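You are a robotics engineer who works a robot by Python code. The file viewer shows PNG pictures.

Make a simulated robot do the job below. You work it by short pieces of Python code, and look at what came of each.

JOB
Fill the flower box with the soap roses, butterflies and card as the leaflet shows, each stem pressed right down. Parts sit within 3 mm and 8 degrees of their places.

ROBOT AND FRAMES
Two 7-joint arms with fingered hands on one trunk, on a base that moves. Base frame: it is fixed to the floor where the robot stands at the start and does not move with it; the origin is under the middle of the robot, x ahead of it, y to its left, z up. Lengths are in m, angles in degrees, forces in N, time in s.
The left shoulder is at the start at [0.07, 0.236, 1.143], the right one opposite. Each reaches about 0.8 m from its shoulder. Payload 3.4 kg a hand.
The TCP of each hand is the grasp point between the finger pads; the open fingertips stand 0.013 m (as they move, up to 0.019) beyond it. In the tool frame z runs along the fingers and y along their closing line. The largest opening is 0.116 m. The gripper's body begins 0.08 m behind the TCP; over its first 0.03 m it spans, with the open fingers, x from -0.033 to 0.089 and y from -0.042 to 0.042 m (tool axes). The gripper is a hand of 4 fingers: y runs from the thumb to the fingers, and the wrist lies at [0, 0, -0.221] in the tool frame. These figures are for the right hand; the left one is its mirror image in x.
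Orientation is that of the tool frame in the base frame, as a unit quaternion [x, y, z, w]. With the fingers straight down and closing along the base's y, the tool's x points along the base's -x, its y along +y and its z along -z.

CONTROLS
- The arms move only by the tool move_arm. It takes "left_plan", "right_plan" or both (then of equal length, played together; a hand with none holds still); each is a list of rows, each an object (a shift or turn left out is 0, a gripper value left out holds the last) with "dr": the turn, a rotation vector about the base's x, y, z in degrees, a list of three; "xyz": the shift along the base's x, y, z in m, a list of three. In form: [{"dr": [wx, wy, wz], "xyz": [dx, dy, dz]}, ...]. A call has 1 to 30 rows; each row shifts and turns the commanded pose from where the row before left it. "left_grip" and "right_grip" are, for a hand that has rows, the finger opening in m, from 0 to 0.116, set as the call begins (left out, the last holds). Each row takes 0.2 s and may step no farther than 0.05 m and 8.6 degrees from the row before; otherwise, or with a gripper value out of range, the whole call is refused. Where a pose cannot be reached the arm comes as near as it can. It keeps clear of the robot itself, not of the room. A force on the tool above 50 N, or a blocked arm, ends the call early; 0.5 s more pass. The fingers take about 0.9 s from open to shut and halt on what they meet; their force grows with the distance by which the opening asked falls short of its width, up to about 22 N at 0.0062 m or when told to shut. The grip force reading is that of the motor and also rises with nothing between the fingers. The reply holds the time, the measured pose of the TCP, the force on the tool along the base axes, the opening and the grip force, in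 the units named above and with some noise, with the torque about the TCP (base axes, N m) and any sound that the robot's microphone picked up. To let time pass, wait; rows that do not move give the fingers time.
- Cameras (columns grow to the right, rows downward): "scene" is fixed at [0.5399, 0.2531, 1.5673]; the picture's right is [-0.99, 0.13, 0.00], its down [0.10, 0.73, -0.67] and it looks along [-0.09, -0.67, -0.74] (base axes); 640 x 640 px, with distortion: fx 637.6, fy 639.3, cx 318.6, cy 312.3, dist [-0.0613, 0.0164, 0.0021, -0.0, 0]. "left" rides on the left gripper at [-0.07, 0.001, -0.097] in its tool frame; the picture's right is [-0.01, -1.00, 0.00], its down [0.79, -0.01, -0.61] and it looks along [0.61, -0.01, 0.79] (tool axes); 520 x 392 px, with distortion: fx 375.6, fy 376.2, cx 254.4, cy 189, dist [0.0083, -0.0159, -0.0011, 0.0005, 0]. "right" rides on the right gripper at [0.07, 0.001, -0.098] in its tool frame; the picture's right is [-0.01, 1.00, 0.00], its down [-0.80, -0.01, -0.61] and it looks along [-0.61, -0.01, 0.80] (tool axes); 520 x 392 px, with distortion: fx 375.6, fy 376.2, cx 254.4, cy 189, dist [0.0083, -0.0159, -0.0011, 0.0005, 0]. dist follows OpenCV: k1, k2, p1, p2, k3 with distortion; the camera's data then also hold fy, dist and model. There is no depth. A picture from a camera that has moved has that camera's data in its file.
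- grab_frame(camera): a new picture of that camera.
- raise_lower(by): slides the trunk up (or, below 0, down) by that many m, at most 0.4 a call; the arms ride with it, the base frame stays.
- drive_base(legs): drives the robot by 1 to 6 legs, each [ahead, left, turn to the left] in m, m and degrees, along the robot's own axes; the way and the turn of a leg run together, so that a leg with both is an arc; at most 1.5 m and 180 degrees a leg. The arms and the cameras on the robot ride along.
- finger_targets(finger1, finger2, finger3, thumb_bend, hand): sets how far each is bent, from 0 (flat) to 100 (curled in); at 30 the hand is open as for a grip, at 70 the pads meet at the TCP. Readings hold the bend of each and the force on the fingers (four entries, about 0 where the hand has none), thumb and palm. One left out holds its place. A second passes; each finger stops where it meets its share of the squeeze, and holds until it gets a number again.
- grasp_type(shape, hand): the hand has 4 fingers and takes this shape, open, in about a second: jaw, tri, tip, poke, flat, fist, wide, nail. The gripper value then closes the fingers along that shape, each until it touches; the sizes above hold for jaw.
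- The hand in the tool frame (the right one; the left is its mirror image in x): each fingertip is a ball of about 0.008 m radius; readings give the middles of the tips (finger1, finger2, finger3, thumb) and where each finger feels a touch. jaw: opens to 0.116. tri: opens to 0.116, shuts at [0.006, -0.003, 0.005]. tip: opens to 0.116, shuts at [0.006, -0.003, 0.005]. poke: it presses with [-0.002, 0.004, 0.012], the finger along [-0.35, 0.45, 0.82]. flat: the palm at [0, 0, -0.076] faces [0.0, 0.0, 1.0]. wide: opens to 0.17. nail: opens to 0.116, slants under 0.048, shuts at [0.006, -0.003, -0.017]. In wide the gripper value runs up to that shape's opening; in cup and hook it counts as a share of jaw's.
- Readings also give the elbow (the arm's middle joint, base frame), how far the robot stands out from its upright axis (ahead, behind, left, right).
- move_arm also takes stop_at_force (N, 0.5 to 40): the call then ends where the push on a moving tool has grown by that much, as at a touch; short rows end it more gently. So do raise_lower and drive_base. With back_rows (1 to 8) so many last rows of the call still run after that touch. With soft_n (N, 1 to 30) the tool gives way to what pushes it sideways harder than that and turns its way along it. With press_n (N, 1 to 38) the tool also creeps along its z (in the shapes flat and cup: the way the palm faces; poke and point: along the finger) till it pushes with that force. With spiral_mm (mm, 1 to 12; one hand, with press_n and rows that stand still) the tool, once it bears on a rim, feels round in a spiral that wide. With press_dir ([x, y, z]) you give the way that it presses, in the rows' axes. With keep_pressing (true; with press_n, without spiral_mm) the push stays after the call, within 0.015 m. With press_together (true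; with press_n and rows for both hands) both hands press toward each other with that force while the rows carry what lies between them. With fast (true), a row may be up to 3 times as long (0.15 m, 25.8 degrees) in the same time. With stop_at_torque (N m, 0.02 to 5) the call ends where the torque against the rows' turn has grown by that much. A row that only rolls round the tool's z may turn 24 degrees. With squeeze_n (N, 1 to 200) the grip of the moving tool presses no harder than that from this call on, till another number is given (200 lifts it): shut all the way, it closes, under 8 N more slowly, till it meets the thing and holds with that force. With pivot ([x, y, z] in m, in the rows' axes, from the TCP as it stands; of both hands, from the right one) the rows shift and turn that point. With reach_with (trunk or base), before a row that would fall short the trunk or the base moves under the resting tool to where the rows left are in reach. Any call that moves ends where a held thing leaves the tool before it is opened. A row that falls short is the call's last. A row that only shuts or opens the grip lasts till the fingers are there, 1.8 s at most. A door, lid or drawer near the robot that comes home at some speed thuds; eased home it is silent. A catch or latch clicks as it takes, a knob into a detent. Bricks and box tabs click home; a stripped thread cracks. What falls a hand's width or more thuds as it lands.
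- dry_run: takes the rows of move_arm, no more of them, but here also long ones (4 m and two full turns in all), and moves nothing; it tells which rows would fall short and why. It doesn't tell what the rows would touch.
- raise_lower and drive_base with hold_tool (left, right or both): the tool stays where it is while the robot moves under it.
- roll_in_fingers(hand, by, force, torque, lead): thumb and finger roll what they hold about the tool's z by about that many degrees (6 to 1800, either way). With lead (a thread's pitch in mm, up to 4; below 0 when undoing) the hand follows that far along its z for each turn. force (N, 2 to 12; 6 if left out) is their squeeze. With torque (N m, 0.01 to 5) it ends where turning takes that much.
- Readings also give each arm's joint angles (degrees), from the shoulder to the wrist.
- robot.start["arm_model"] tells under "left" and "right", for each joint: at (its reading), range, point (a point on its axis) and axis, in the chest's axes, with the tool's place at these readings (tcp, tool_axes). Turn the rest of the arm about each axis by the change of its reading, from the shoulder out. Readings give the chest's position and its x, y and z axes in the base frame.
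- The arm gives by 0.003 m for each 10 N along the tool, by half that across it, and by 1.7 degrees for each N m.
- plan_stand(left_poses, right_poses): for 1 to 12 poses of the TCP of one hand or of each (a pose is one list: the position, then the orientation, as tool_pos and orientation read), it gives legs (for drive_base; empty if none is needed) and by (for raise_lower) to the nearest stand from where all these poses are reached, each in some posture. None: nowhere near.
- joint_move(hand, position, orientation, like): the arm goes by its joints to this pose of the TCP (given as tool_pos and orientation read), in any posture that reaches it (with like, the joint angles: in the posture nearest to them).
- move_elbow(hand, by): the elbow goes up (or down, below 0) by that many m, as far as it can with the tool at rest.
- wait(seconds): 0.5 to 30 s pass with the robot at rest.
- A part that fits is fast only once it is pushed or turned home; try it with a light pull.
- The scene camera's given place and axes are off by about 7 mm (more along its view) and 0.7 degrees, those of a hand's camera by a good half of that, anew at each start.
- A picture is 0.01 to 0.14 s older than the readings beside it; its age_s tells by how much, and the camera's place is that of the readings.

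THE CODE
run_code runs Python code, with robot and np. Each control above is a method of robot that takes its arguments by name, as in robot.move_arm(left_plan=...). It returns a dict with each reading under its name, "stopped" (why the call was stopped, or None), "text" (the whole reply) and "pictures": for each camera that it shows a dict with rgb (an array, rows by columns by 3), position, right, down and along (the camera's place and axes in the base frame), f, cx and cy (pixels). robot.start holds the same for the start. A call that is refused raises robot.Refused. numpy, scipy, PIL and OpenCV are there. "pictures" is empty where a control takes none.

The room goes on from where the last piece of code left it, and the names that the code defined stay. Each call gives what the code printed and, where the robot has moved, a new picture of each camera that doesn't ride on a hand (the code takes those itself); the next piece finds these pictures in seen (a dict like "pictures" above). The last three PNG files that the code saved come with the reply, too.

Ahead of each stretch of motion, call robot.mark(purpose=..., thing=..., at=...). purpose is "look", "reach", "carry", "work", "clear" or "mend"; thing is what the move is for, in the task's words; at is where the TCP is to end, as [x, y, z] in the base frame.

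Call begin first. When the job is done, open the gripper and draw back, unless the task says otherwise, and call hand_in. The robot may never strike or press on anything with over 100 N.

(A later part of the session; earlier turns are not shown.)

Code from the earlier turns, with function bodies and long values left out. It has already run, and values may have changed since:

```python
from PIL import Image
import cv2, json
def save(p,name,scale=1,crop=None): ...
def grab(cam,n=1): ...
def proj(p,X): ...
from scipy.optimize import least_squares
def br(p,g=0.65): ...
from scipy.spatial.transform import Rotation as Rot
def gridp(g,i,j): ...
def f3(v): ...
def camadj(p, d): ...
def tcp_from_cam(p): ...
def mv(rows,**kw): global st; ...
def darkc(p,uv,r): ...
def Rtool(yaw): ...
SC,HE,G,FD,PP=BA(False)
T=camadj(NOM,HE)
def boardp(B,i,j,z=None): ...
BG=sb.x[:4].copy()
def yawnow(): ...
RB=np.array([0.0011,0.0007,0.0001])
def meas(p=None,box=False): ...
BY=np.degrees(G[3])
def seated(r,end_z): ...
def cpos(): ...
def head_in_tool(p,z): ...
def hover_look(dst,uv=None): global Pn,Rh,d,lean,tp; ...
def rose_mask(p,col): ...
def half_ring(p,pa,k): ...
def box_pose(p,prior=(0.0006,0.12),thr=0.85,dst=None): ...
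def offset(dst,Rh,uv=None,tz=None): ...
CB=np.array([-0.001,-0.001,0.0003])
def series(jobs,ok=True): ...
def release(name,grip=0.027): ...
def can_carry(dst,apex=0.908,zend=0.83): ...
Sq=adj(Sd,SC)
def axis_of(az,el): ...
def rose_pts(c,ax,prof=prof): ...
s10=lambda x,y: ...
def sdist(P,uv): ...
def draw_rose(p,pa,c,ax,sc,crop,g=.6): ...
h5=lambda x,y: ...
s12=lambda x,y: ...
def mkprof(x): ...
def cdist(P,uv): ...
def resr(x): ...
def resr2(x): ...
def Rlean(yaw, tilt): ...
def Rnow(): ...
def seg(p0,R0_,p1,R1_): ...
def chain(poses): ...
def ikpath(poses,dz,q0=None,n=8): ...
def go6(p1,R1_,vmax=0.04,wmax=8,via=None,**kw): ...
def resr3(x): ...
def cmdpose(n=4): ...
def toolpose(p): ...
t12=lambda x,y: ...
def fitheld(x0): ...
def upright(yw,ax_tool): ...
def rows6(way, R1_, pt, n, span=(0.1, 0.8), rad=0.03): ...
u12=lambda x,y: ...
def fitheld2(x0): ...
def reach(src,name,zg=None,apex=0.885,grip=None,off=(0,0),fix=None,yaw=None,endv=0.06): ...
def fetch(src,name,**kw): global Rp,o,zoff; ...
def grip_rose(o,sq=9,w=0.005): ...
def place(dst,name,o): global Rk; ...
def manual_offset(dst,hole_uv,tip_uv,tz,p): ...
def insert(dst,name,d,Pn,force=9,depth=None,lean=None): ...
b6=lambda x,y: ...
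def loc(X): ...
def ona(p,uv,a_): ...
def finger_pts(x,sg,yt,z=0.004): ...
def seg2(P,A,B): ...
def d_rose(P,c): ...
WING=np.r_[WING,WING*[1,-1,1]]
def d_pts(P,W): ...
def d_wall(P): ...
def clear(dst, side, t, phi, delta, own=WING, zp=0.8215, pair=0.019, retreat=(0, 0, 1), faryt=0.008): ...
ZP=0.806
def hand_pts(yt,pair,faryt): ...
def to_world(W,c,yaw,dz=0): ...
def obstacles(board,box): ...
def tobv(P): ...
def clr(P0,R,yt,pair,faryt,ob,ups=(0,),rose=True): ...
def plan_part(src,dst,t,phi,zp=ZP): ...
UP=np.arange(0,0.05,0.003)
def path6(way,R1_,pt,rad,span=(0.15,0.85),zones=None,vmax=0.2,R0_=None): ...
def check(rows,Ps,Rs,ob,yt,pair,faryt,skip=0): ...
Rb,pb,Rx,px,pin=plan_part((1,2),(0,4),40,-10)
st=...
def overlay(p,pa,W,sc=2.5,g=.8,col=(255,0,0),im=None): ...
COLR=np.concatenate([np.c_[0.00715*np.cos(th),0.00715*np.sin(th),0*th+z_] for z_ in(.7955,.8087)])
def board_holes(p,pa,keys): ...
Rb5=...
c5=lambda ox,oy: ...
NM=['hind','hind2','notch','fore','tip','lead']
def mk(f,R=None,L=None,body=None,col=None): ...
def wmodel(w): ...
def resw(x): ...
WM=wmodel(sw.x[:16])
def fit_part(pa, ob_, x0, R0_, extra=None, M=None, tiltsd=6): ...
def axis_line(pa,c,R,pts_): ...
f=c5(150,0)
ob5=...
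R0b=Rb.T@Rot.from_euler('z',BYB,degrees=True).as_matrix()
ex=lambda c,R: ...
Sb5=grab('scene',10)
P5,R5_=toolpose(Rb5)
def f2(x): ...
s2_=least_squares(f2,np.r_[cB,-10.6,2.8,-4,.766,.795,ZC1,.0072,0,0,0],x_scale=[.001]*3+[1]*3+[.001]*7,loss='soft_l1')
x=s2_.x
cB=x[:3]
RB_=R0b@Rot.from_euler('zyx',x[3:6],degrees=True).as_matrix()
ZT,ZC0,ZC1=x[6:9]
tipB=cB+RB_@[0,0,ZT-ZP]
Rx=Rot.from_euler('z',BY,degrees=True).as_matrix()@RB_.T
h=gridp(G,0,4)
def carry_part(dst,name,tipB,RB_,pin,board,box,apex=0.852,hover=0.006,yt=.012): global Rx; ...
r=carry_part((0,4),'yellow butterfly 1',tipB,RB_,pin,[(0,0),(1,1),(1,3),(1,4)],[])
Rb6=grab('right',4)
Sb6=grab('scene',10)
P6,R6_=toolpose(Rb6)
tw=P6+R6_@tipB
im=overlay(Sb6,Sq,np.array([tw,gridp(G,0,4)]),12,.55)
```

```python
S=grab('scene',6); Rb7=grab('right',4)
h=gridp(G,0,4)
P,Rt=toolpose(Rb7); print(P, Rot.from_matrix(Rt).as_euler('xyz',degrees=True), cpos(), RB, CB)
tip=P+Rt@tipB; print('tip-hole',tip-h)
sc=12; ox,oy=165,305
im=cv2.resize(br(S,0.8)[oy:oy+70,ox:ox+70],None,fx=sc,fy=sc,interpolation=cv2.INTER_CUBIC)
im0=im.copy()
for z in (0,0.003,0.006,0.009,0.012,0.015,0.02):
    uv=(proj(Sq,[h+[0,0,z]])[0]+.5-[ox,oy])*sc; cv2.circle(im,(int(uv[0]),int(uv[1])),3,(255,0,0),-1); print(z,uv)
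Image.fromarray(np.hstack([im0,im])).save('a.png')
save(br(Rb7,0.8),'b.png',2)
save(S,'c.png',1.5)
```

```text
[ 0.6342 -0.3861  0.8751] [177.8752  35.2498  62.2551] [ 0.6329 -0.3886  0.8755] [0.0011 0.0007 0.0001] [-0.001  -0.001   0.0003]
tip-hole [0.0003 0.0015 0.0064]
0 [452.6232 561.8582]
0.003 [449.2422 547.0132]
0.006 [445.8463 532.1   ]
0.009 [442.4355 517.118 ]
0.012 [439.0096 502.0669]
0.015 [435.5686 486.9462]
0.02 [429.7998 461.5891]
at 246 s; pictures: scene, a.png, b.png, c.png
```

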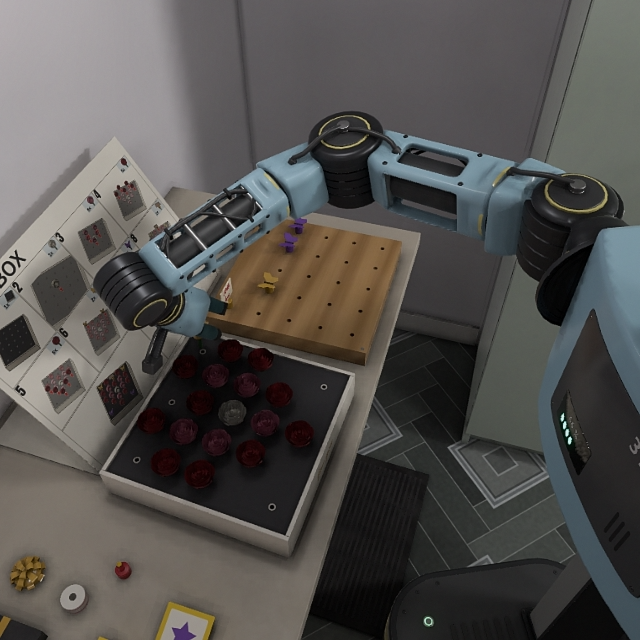

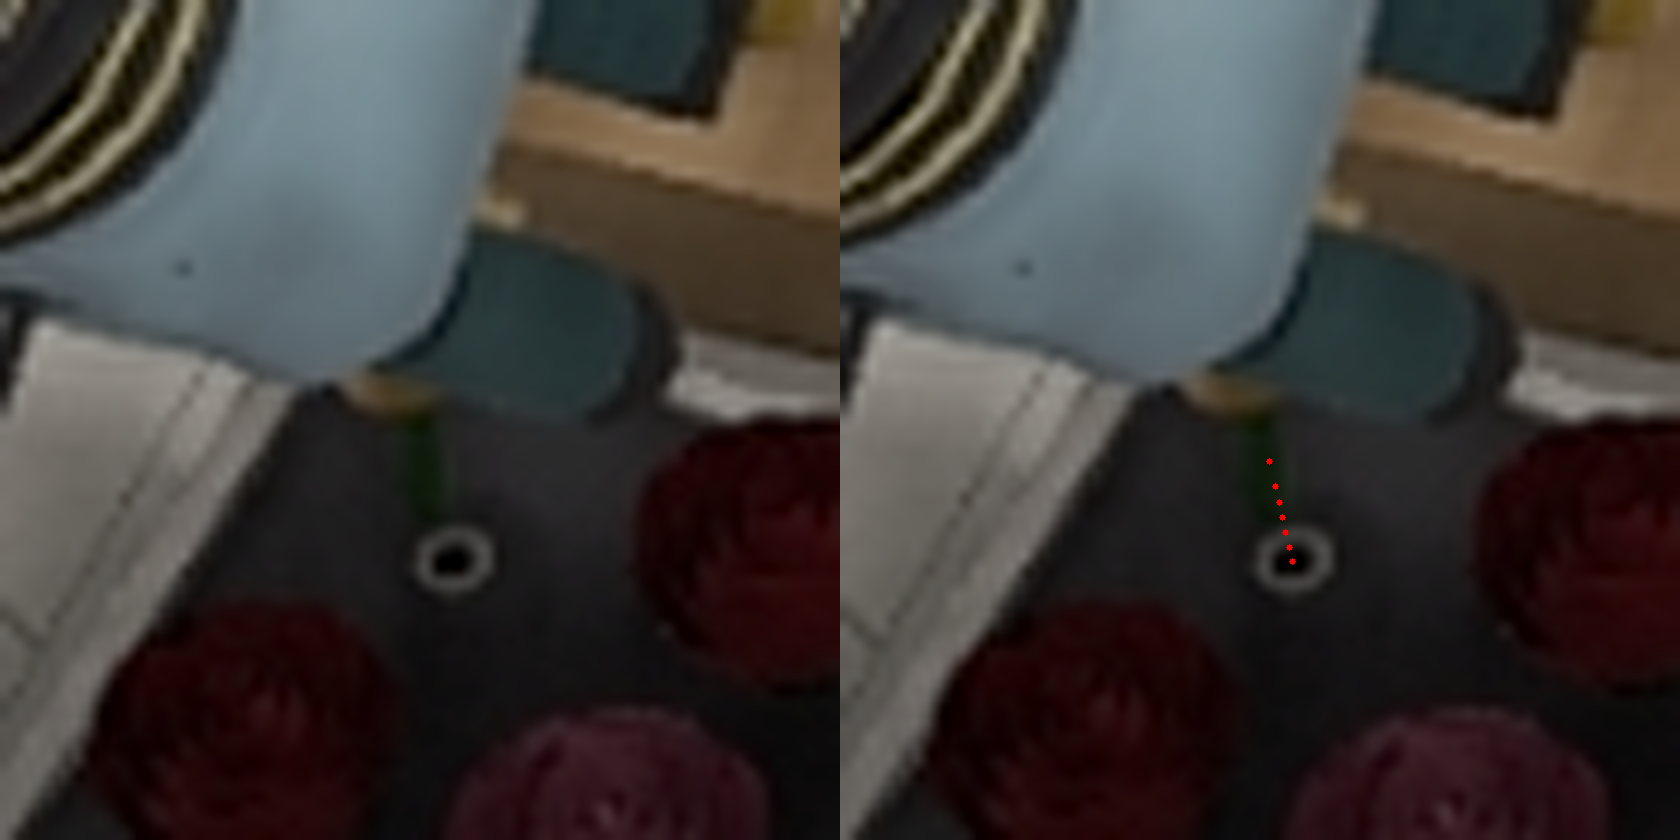

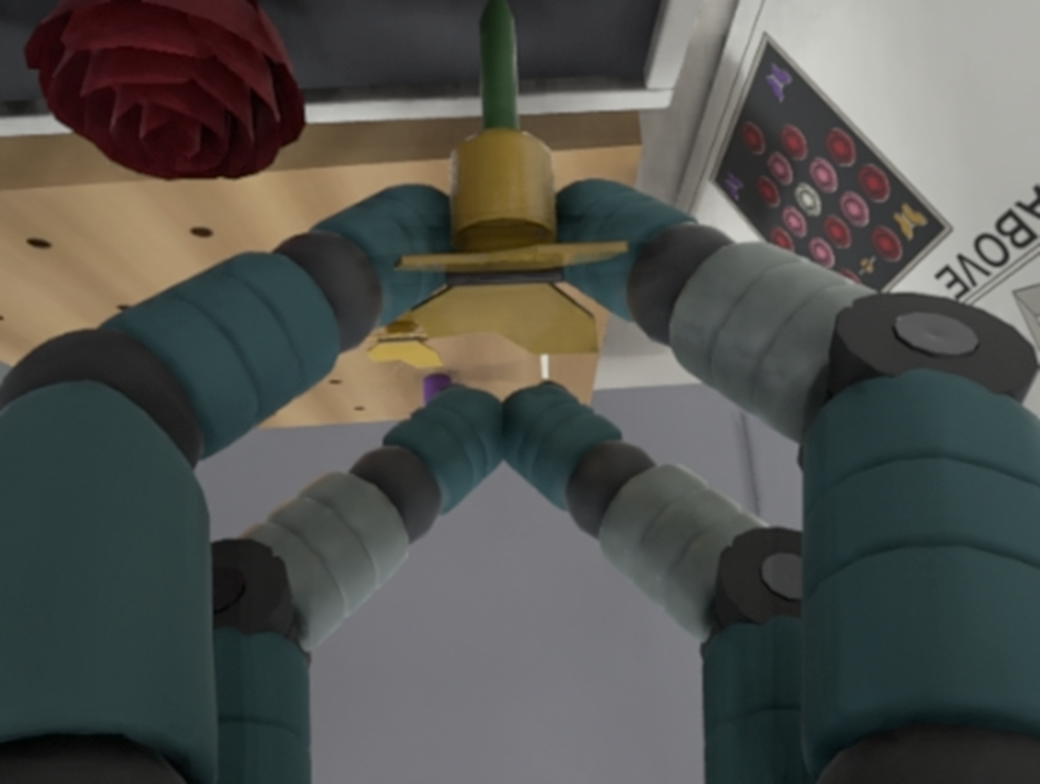

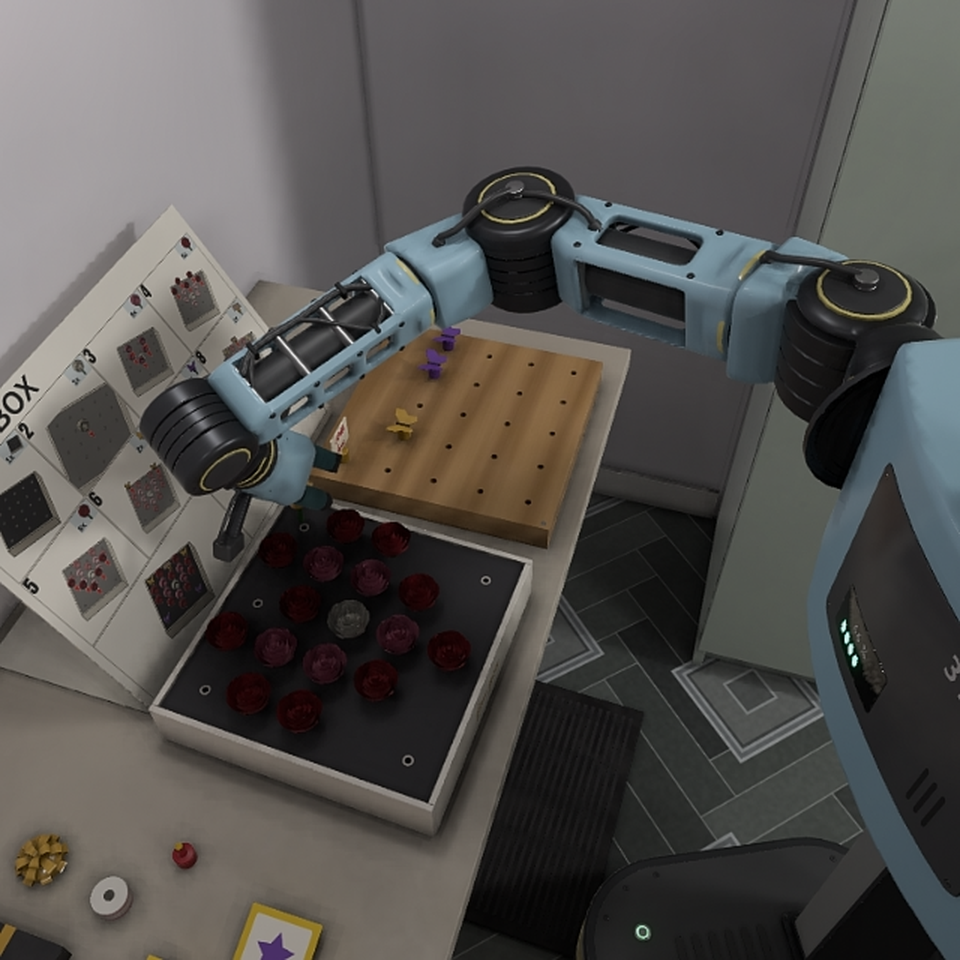

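```python
pa=camadj(Rb7,HE)
def frb(a,b,z):
    c,s=np.cos(G[3]),np.sin(G[3]);return np.array([G[0]+c*a-s*b,G[1]+s*a+c*b,z])
E=[frb(a,-w,0.817) for w in (0.128,0.1335) for a in np.linspace(0.03,w,25)]+[frb(w,b,0.817) for w in (0.128,0.1335) for b in np.linspace(-w,-0.09,15)]
im=overlay(Rb7,pa,np.array(E),sc=3)
Pc,Rc=tcp_from_cam(Rb7)
c=Pc+Rc@cB; R=Rc@RB_
Wp=(np.vstack([WING,COLR,[[0,0,z] for z in np.linspace(ZT,ZC0,10)]])-[0,0,ZP])@R.T+c
im=overlay(Rb7,pa,Wp,sc=3,col=(0,255,255),im=im)
Image.fromarray(im[:700,300:1300]).resize((1500,1050),Image.LANCZOS).save('a.png')
print(c+R@[0,0,ZT-ZP]-h, proj(pa,[c+R@[0,0,ZT-ZP],h]))
```

```text
[0.0001 0.0022 0.0065] [[245.8298  -3.1005]
 [247.898  -13.9702]]
at 246 s; pictures: a.png
```

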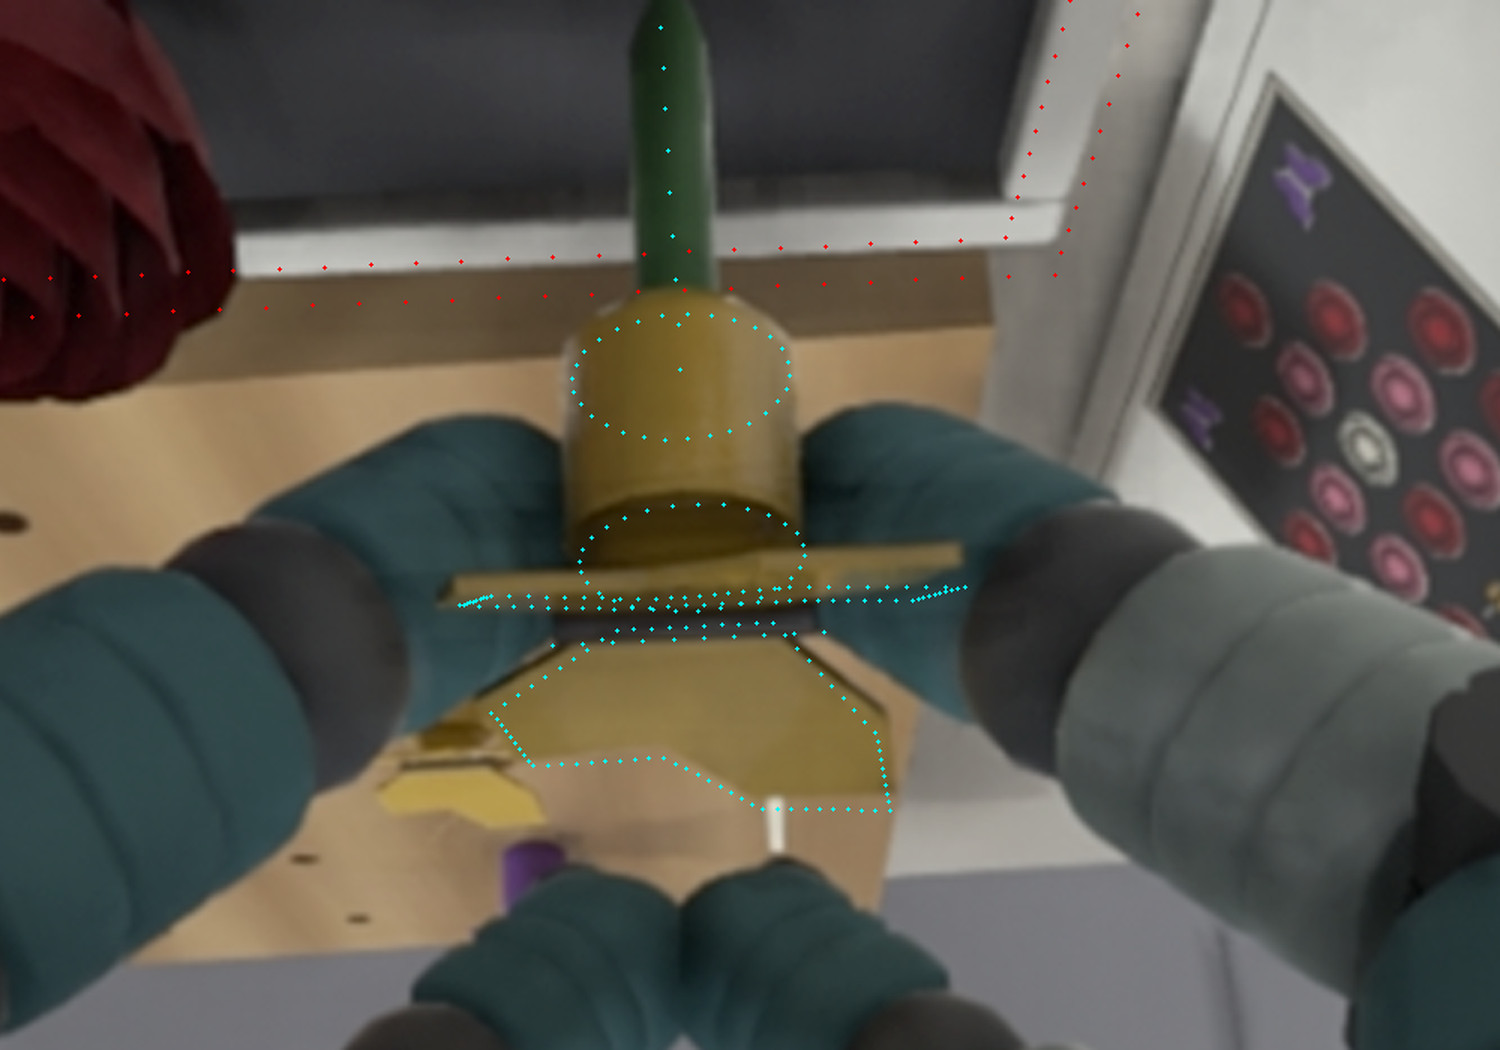

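```python
obs={}
for i in range(0,6):
    for j in range(0,6):
        uv=proj(pa,[boardp(BG,i,j)])[0]
        if 5<uv[0]<515 and 5<uv[1]<387: 
            print(i,j,uv.round(1),end=' | ')
for uv in [(19.5,121.5),(100.5,116),(167,191),(179.5,204)]:
    print(darkc(Rb7,np.array(uv),7 if uv[1]<150 else 4))
g=S['rgb'].astype(float); gg=g[...,1]-(g[...,0]+g[...,2])/2
np.set_printoptions(linewidth=200)
print(gg[337:354,195:207].round(0).astype(int))
print(g.mean(2)[346:356,197:209].round(0).astype(int))
for z in (0,0.003,0.006,0.009,0.012,0.015,0.02,0.025,0.03): print(z,proj(Sq,[h+[0,0,z]])[0].round(2),proj(Sq,[tip+[0,0,z-0.0064]])[0].round(2))
```

```text
0 0 [267.6 107.3] | 0 1 [268.4 142.4] | 0 2 [269.  167.1] | 0 3 [269.5 185.4] | 0 4 [269.8 199.6] | 0 5 [270.1 210.8] | 1 0 [185.2 112.8] | 1 1 [200.3 146.8] | 1 2 [210.9 170.8] | 1 3 [218.8 188.6] | 1 4 [225.  202.3] | 1 5 [229.8 213.2] | 2 0 [103.8 118.3] | 2 1 [132.8 151.2] | 2 2 [153.4 174.4] | 2 3 [168.6 191.7] | 2 4 [180.4 205. ] | 2 5 [189.8 215.6] | 3 0 [ 23.6 123.7] | 3 1 [ 66.1 155.5] | 3 2 [ 96.2 178. ] | 3 3 [118.7 194.7] | 3 4 [136.1 207.7] | 3 5 [150. 218.] | 4 2 [ 39.7 181.5] | 4 3 [ 69.2 197.8] | 4 4 [ 92.1 210.3] | 4 5 [110.4 220.4] | 5 3 [ 20.2 200.7] | 5 4 [ 48.5 212.9] | 5 5 [ 71.1 222.7] | [ 18.994 121.03 ]
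[100.5811 115.5709]
[166.9678 190.4044]
[179.0266 203.6034]
[[ 2  2  4  5  4  4  4  2  4  4  5  5]
 [ 2  2  4  4  5  4  4  1  1  1  2  4]
 [ 0  1  3  5  7  6  4  1  0  0  2  1]
 [ 0  0  2  6  8  7  4  2  0 -1  0 -2]
 [ 0  0  2  6  8  8  6  2  0 -1 -1 -2]
 [ 0  0  2  5  8  9  6  2 -1 -1 -2 -1]
 [ 0  0  2  5  8  9  8  2  1 -1 -1 -2]
 [ 0  0  2  6  8 10  9  4  0  0 -1 -2]
 [-1  0  1  4  8 10  9  6  2  0 -1 -1]
 [ 0  0  1  3  6  8  8  4  2  0 -1 -1]
 [-1 -1 -1  2  4  6  6  4  0  0  0 -1]
 [-1 -1 -1  0  2  4  4  2  0  0  0  0]
 [ 0  0  0  0  0  1  1  1  0  0  0 -1]
 [ 0 -1 -1  0  0  0  0  0  0  0 -2  0]
 [-1 -1 -2 -2  0  0  0  0  0  0  0  0]
 [-1 -1  0  0 -1  0  0  0  0  0  0 -1]
 [ 0  0  0  0  0  0  0  0  0  0  0  0]]
[[15 14 10 10 13 19 16 17 17 18 23 25]
 [16 15 10  7 11 15 15 14 15 19 20 22]
 [16 14 11  9 10 16 18 14 12 16 17 19]
 [14 13 11 18 30 41 41 41 25 15 15 17]
 [15 11 16 45 36 20 19 44 51 13 15 16]
 [15 12 19 46  6  0  0 26 54 13 13 15]
 [14 12 25 51  6  3  5 37 47 14 14 15]
 [14 10 10 36 41 46 47 44 17 12 15 15]
 [15 12 10 10 18 26 21 14 12 14 14 14]
 [14 12 11  9  8 12 11 13 13 14 13 13]]
0 [202.22 351.32] [202.03 352.1 ]
0.003 [201.94 350.08] [201.75 350.86]
0.006 [201.65 348.84] [201.46 349.62]
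0.009 [201.37 347.59] [201.18 348.37]
0.012 [201.08 346.34] [200.89 347.11]
0.015 [200.8  345.08] [200.6  345.86]
0.02 [200.32 342.97] [200.12 343.74]
0.025 [199.83 340.84] [199.64 341.61]
0.03 [199.34 338.69] [199.15 339.47]
at 246 s; pictures: none, as the robot has not moved
```

```python
P0=P+[0.0012,-0.001,0]
d=np.array([-0.0014,-0.0004,0])
for dz in (0.018,0.0205,0.0225,0.025): print(dz,clr(P0+d-[0,0,dz],Rt,0.012,0.019,0.006,obstacles([(0,0),(1,1)],[])),clr(P0+d-[0,0,dz],Rt,0.020,0.019,0.020,obstacles([(0,0),(1,1)],[])))
rows=[{'xyz':[-0.0014,-0.0004,-0.002]},{'xyz':[0,0,-0.003]},{'xyz':[0,0,-0.004]},{'xyz':[0,0,-0.005]},{'xyz':[0,0,-0.005]},{'xyz':[0,0,-0.0025]}]
robot.mark(purpose='carry',thing='yellow butterfly',at=f3(P0+d-[0,0,0.0215]))
r=mv(rows,stop_at_force=3)
Rb8=grab('right',3);S8=grab('scene',4)
save(br(Rb8,0.8),'b.png',2); save(br(S8,0.8),'a.png',10,(165,305,245,385))
```

```text
0.018 {'rose': 9.2} {'rose': 3.8}
0.0205 {'rose': 7.5} {'rose': 2.2}
0.0225 {'rose': 6.1} {'rose': 1.0}
0.025 {'rose': 4.2} {'rose': -0.6}
t 247.5 stop None pos [0.6319, -0.3877, 0.8556] rot [   2.2  -35.3 -117.9] F [0.7, 0.1, 0.0] T [0.0, -0.06, -0.01] gap 0.0067 4.8 ff [4.1, 0.0, 0.0, 0.0, 3.7, 0.1]
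  | right joints allow a turn about the tool's z of: [120.0, -230.0]
at 247 s; pictures: scene, b.png, a.png
```

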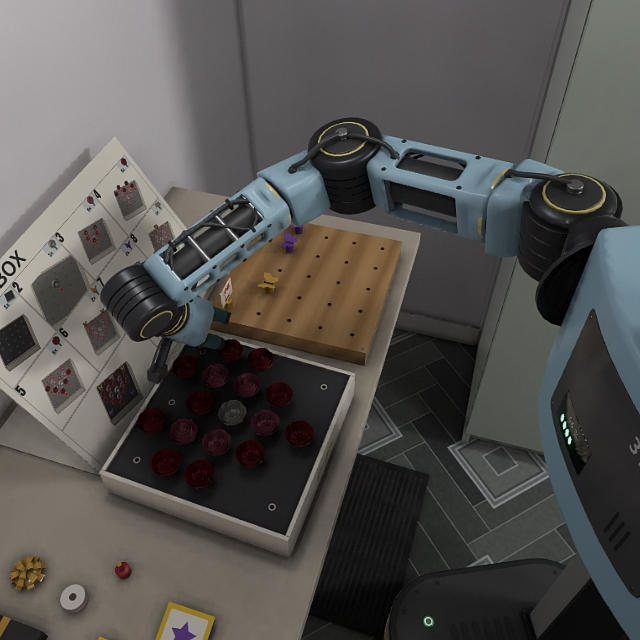

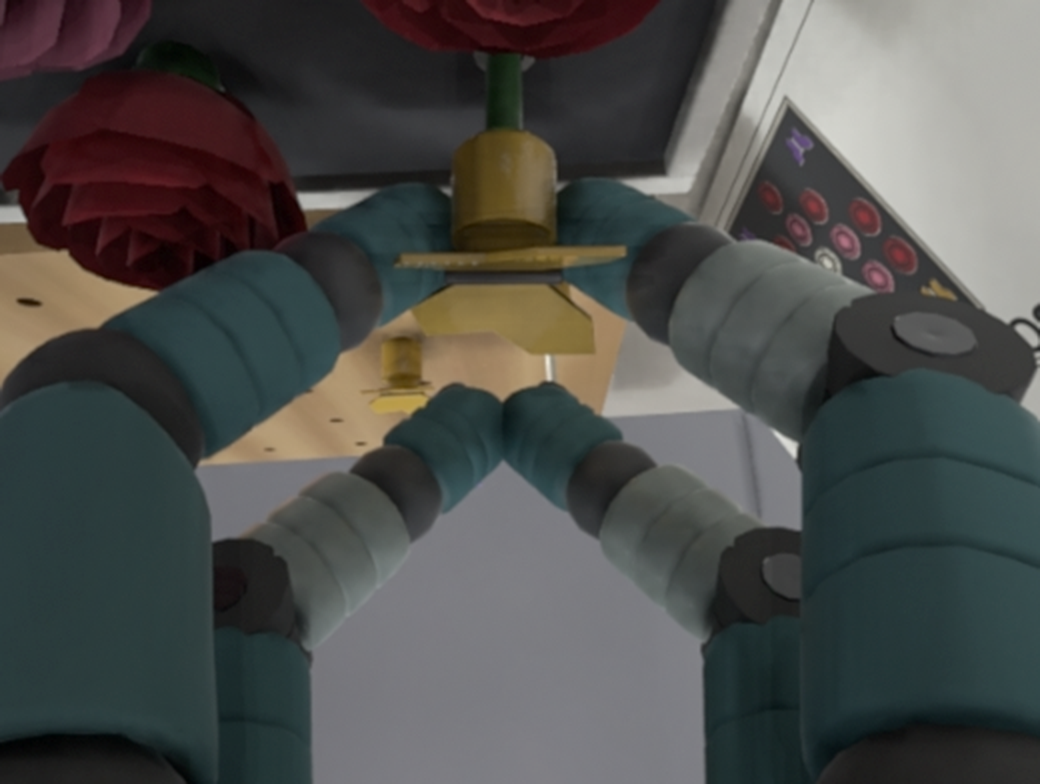

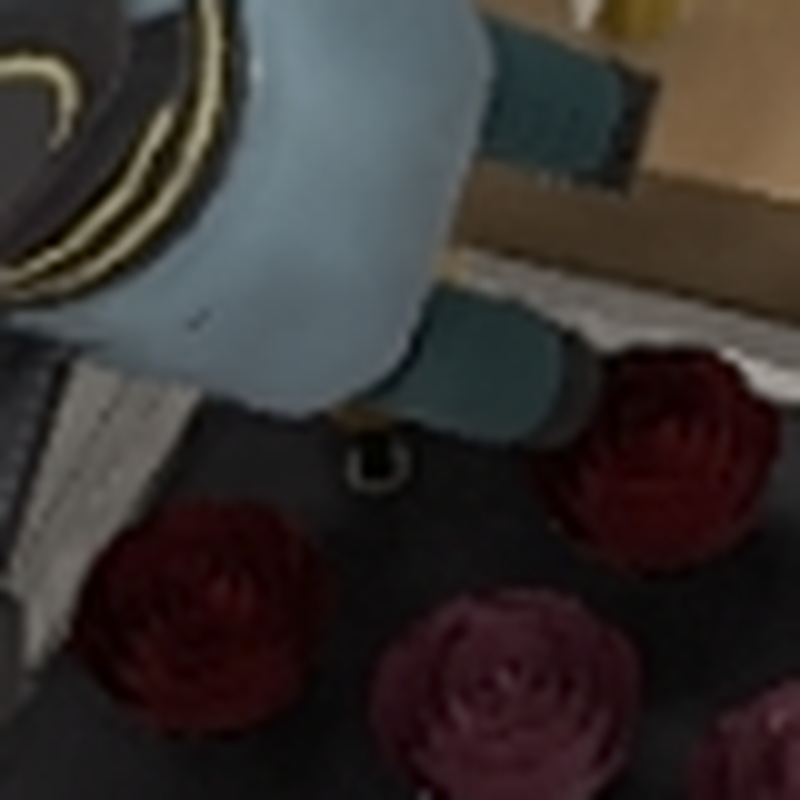

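```python
robot.mark(purpose='clear',thing='yellow butterfly',at=f3(meas()+[0.0015,0,0]))
r=mv([{'xyz':[0.0015,0,0.0005]}],right_grip=0.024)
print(st['right_fingertips'])
Rb9=grab('right',3);S9=grab('scene',4)
save(br(Rb9,0.8),'b.png',2); save(br(S9,0.8),'a.png',10,(165,305,245,385))
```

```text
t 248.2 stop None pos [0.6344, -0.3886, 0.8547] rot [   2.2  -35.4 -117.9] F [0.1, 0.0, 0.0] T [0.01, -0.01, 0.0] gap 0.0182 0.1 ff [0.0, 0.0, 0.0, 0.1, 0.0, 0.0]
  | right joints allow a turn about the tool's z of: [120.0, -230.0]
[[0.0194, 0.0185, 0.0048], [-0.0183, 0.0113, 0.0034], [-0.019, -0.0134, 0.0037], [0.0182, -0.0183, 0.0037]]
at 248 s; pictures: scene, b.png, a.png
```

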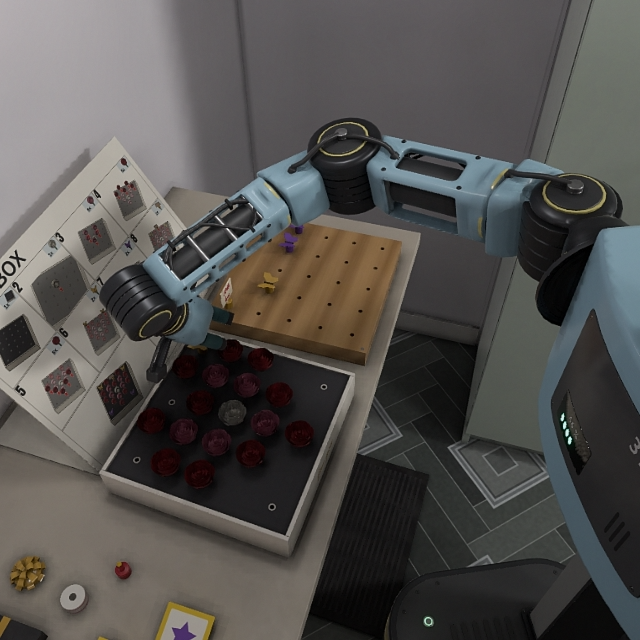

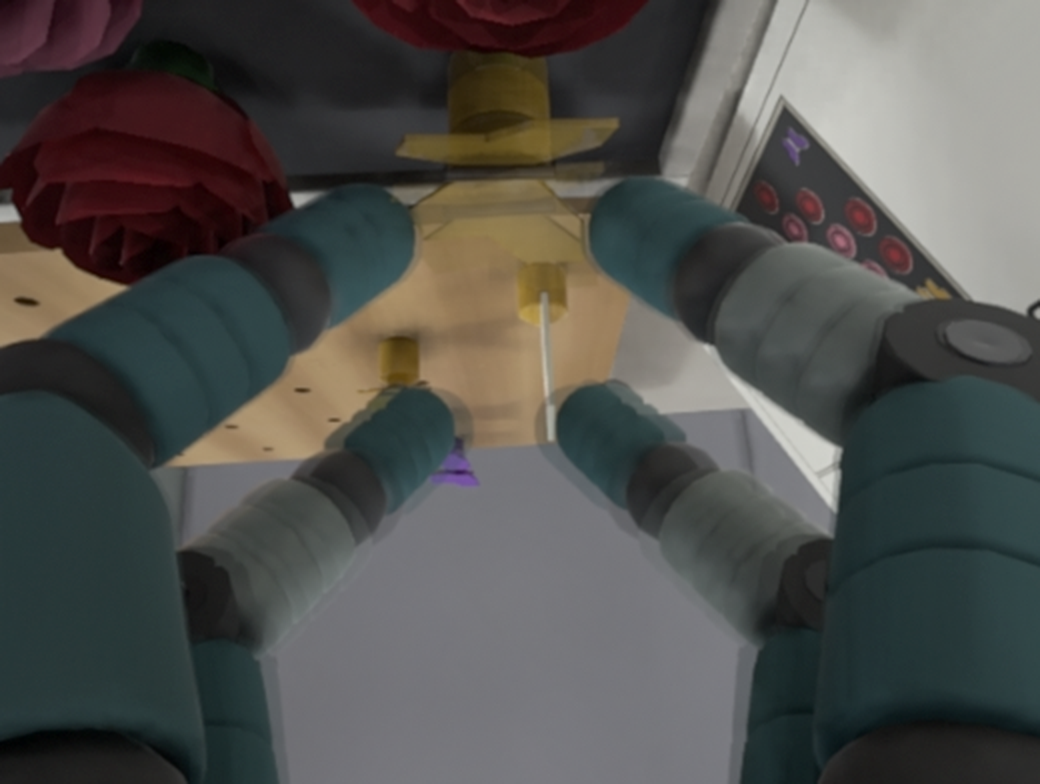

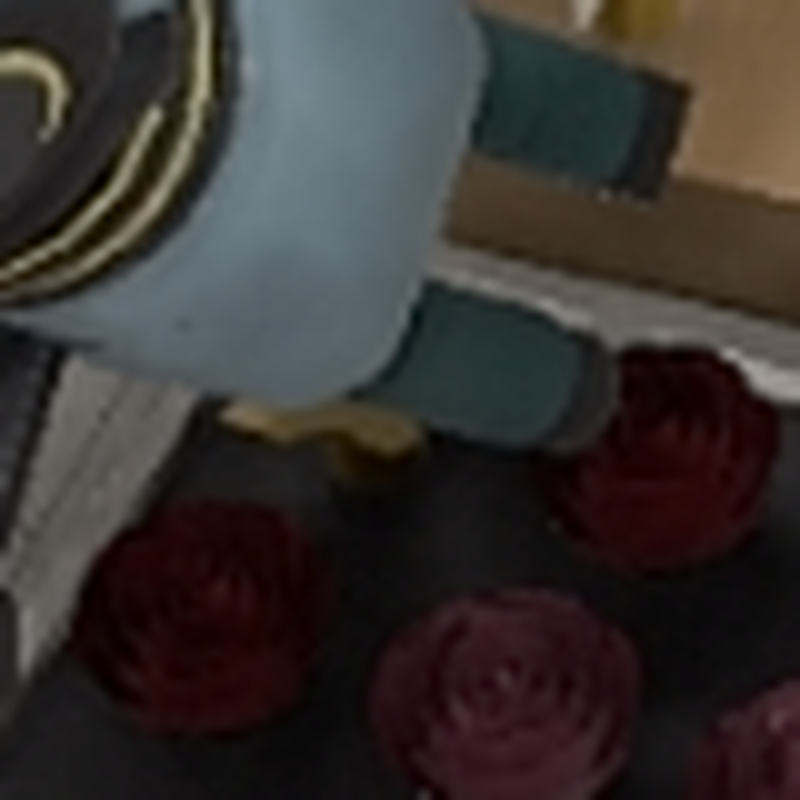

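```python
Rb9=grab('right',4);pa=camadj(Rb9,HE)
im=overlay(Rb9,pa,to_world(WING,h,BY,0.0178+0.003),sc=5)
im0=cv2.resize(br(Rb9,.8),None,fx=5,fy=5,interpolation=cv2.INTER_CUBIC)
Image.fromarray(np.vstack([im0[:750,850:1650],im[:750,850:1650]])).save('b.png')
save(br(Rb9,0.8),'a.png',2)
print(tcp_from_cam(Rb9)[0],cpos())
```

```text
[ 0.6314 -0.386   0.8555] [ 0.6336 -0.3896  0.8541]
at 248 s; pictures: scene, b.png, a.png
```

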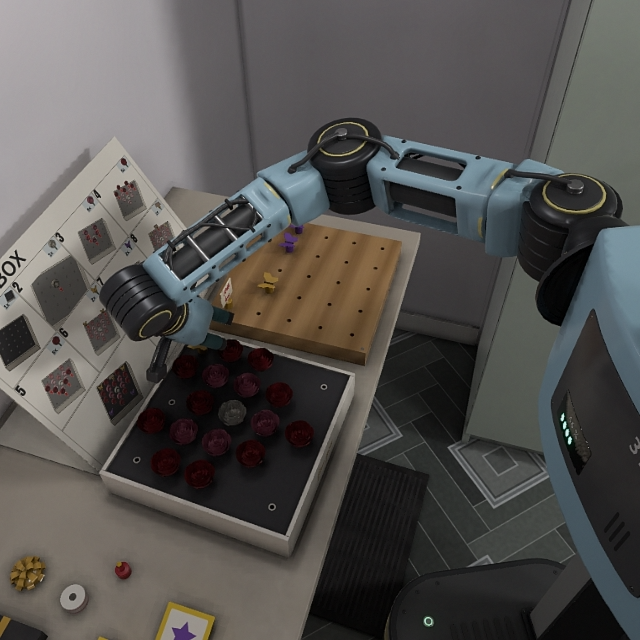

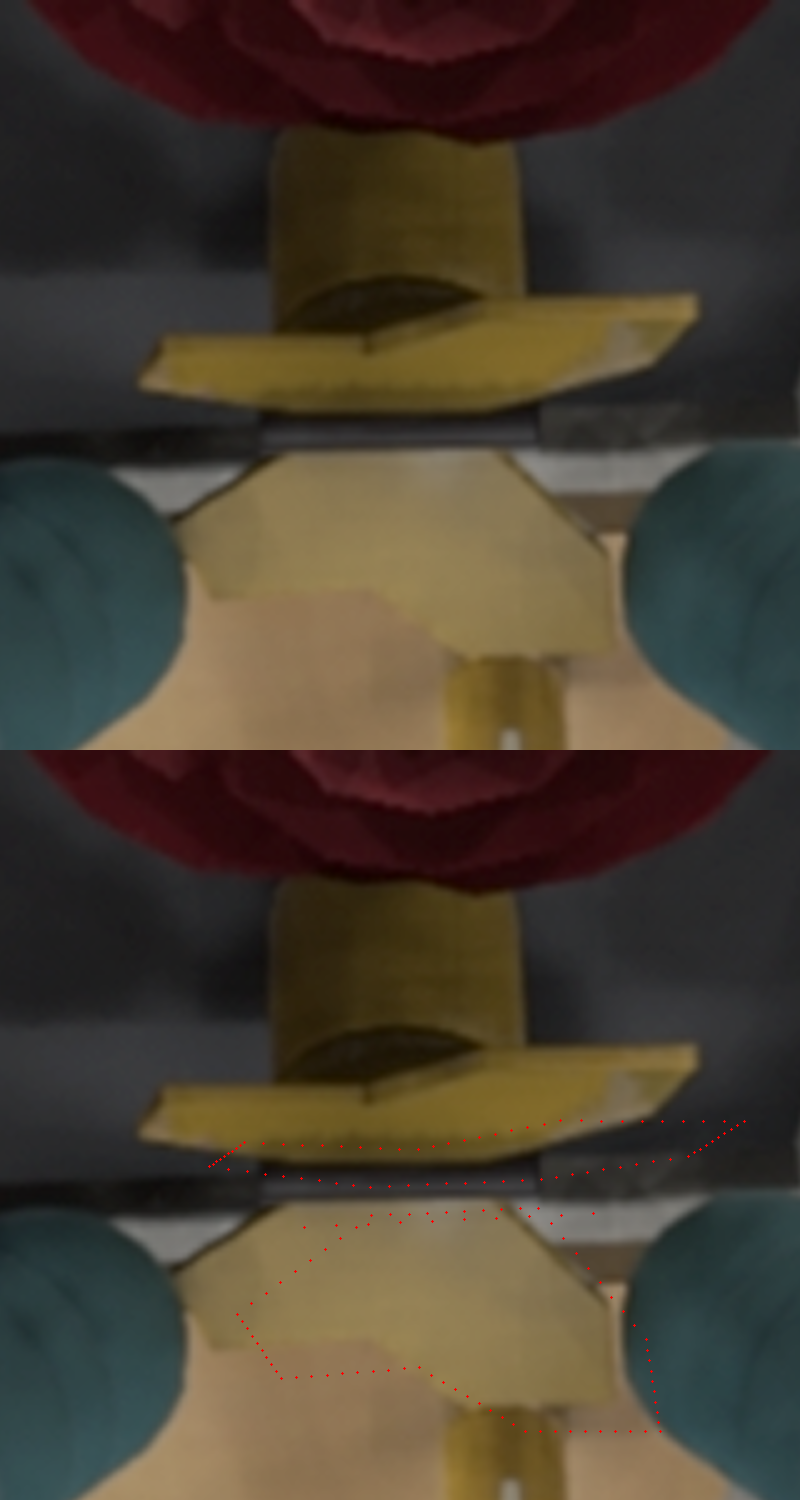

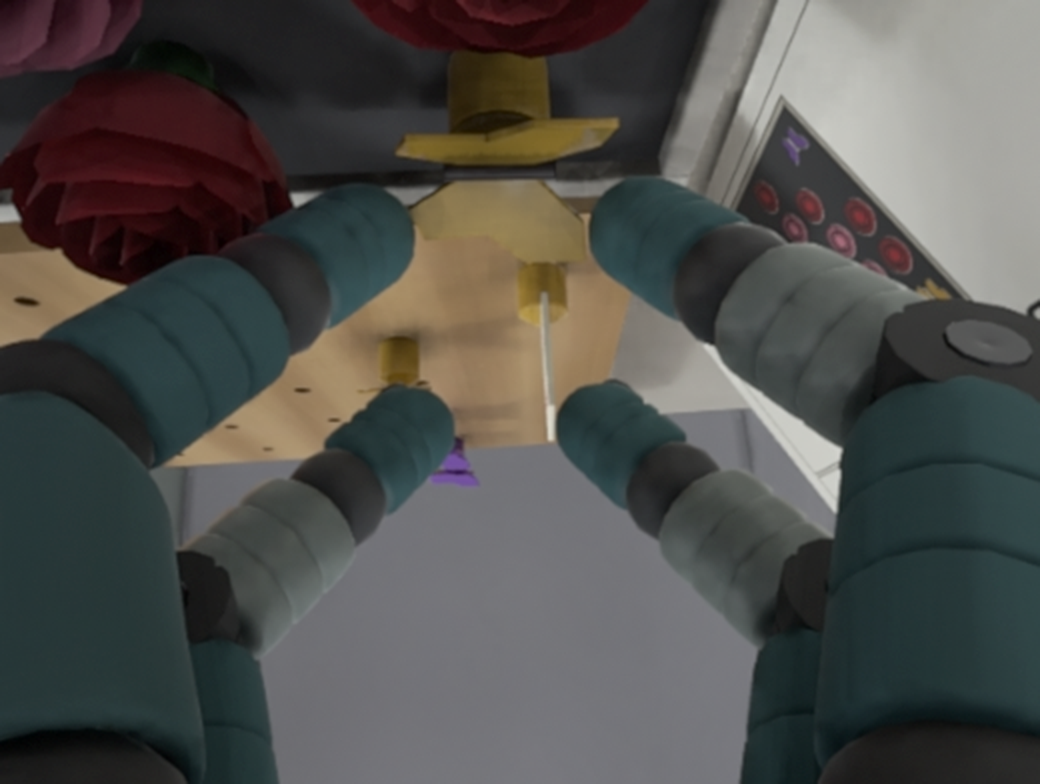

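```python
print(NM)
o=mk(c5(170,0),R=[(175,522),(211,598),(372,590),(465,656),(612,654),(607,550)],L=[(140,383),(163,338),(368,337),(485,298),(697,297),(652,363)],body=[(260,428),(540,424)])
Pr=np.array(st['right_tool_pos']);Rn=Rnow()
def campred(P,R):
    q=dict(T);q['position']=P+R@T['position']
    for k in('right','down','along'): q[k]=R@T[k]
    return q
pq=campred(Pr,Rn)
print(pq['position'],pa['position'])
Rz=lambda y:Rot.from_euler('z',y,degrees=True).as_matrix()
c1,R1=fit_part(pq,o,h*[1,1,0]+[0,0,ZP+0.021],Rz(BY))
print(c1-h*[1,1,0]-[0,0,ZP], Rot.from_matrix(R1).as_euler('zyx',degrees=True))
print('in tool',Rn.T@(c1-Pr))
for uv,k in [((13.5,150),(3,0)),((151,195),(2,1))]:
    print(darkc(Rb9,np.array(uv),6),proj(pq,[boardp(BG,*k)]),proj(pa,[boardp(BG,*k)]))
```

```text
['hind', 'hind2', 'notch', 'fore', 'tip', 'lead']
[ 0.6843 -0.2887  0.8941] [ 0.6811 -0.2861  0.895 ]
cost 21.3 pos [ 0.6422 -0.3751  0.824 ] yaw,pitch,roll [-1.2 -1.  -2.1] sd [0.0003 0.0005 0.0003] [0.3 0.4 0.3]
[ 0.0006 -0.0006  0.018 ] [-28.1341   0.1117  -2.3196]
in tool [ 0.0305 -0.      0.016 ]
[ 12.7328 150.1715] [[ 14.4905 151.2845]] [[ 21.1735 150.4202]]
[150.1931 194.8149] [[128.7101 174.496 ]] [[133.7967 173.8399]]
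at 248 s; pictures: none, as the robot has not moved
```

```python
ua=np.array([np.cos(G[3]),np.sin(G[3]),0]);ub=np.array([-np.sin(G[3]),np.cos(G[3]),0]);uz=np.array([0,0,1.])
L=lambda v:[float(x) for x in v]
d=0.0022*ub+0.0075*uz
robot.mark(purpose='work',thing='yellow butterfly',at=f3(Pr+0.0022*ub-[0,0,0.002]))
mv([{'xyz':L(d)}])
rows=[{'xyz':[0,0,0]},{'xyz':[0,0,-0.001]},{'xyz':[0,0,-0.0015]}]+[{'xyz':[0,0,-0.0015]}]*9
r=mv(rows,right_grip=0.0,stop_at_force=6)
print(st['right_fingertips'],st['right_touch'])
Rb10=grab('right',3);save(br(Rb10,0.8),'a.png',2)
```

```text
t 249.2 stop None pos [0.6346, -0.3873, 0.8614] rot [   2.3  -35.2 -117.8] F [-0.4, -0.6, 0.2] T [0.0, 0.02, 0.03] gap 0.0251 0.1 ff [0.0, 0.1, 0.0, 0.0, 0.0, 0.0]
  | right joints allow a turn about the tool's z of: [110.0, -230.0]
t 252.3 stop stopped in row 9 (right hand): the force on the tool changed by as much as was asked; the commanded pose now lies on the row's line, as far along as the tool got pos [0.6357, -0.3859, 0.8562] rot [   2.3  -35.2 -117.8] F [0.1, 1.2, 1.5] T [0.0, -0.03, 0.01] gap 0.0 10.5 ff [0.0, 0.1, 0.0, 0.1, 0.1, 0.0]
  | right joints allow a turn about the tool's z of: [120.0, -230.0] / heard: snap / stopped in row 9 (right hand): the force on the tool changed by as much as was asked; the commanded pose now lies on the row's line, as far along as the tool got
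Traceback (most recent call last):
  File "code91", line 9, in <module>
    print(st['right_fingertips'],st['right_touch'])
                                 ~~^^^^^^^^^^^^^^^
KeyError: 'right_touch'
at 252 s; pictures: scene
```

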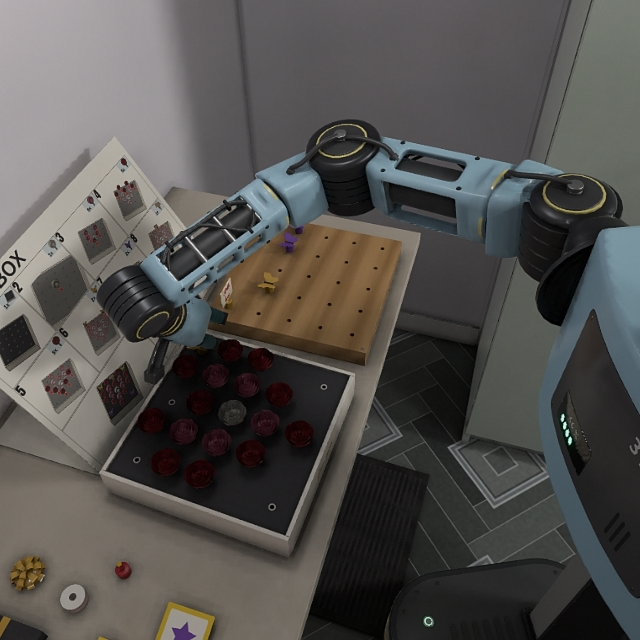

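```python
print(st['right_fingertips'])
Rb10=grab('right',4);save(br(Rb10,0.8),'a.png',2)
Pr=np.array(st['right_tool_pos']);Rn=Rnow();pq=campred(Pr,Rn)
im=overlay(Rb10,pq,to_world(WING,h,BY,0.0178),sc=5)
im0=cv2.resize(br(Rb10,.8),None,fx=5,fy=5,interpolation=cv2.INTER_CUBIC)
Image.fromarray(np.vstack([im0[:750,850:1650],im[:750,850:1650]])).save('b.png')
print([ (Pr+Rn@np.array(t)).round(4) for t in st['right_fingertips']])
```

```text
[[0.0191, 0.0062, 0.0045], [-0.0192, 0.0053, 0.0041], [-0.0196, -0.0063, 0.0035], [0.0173, -0.005, 0.004]]
[array([ 0.6475, -0.3772,  0.8417]), array([ 0.6322, -0.4043,  0.8641]), array([ 0.6218, -0.3991,  0.8644]), array([ 0.6369, -0.3733,  0.8428])]
at 252 s; pictures: a.png, b.png
```

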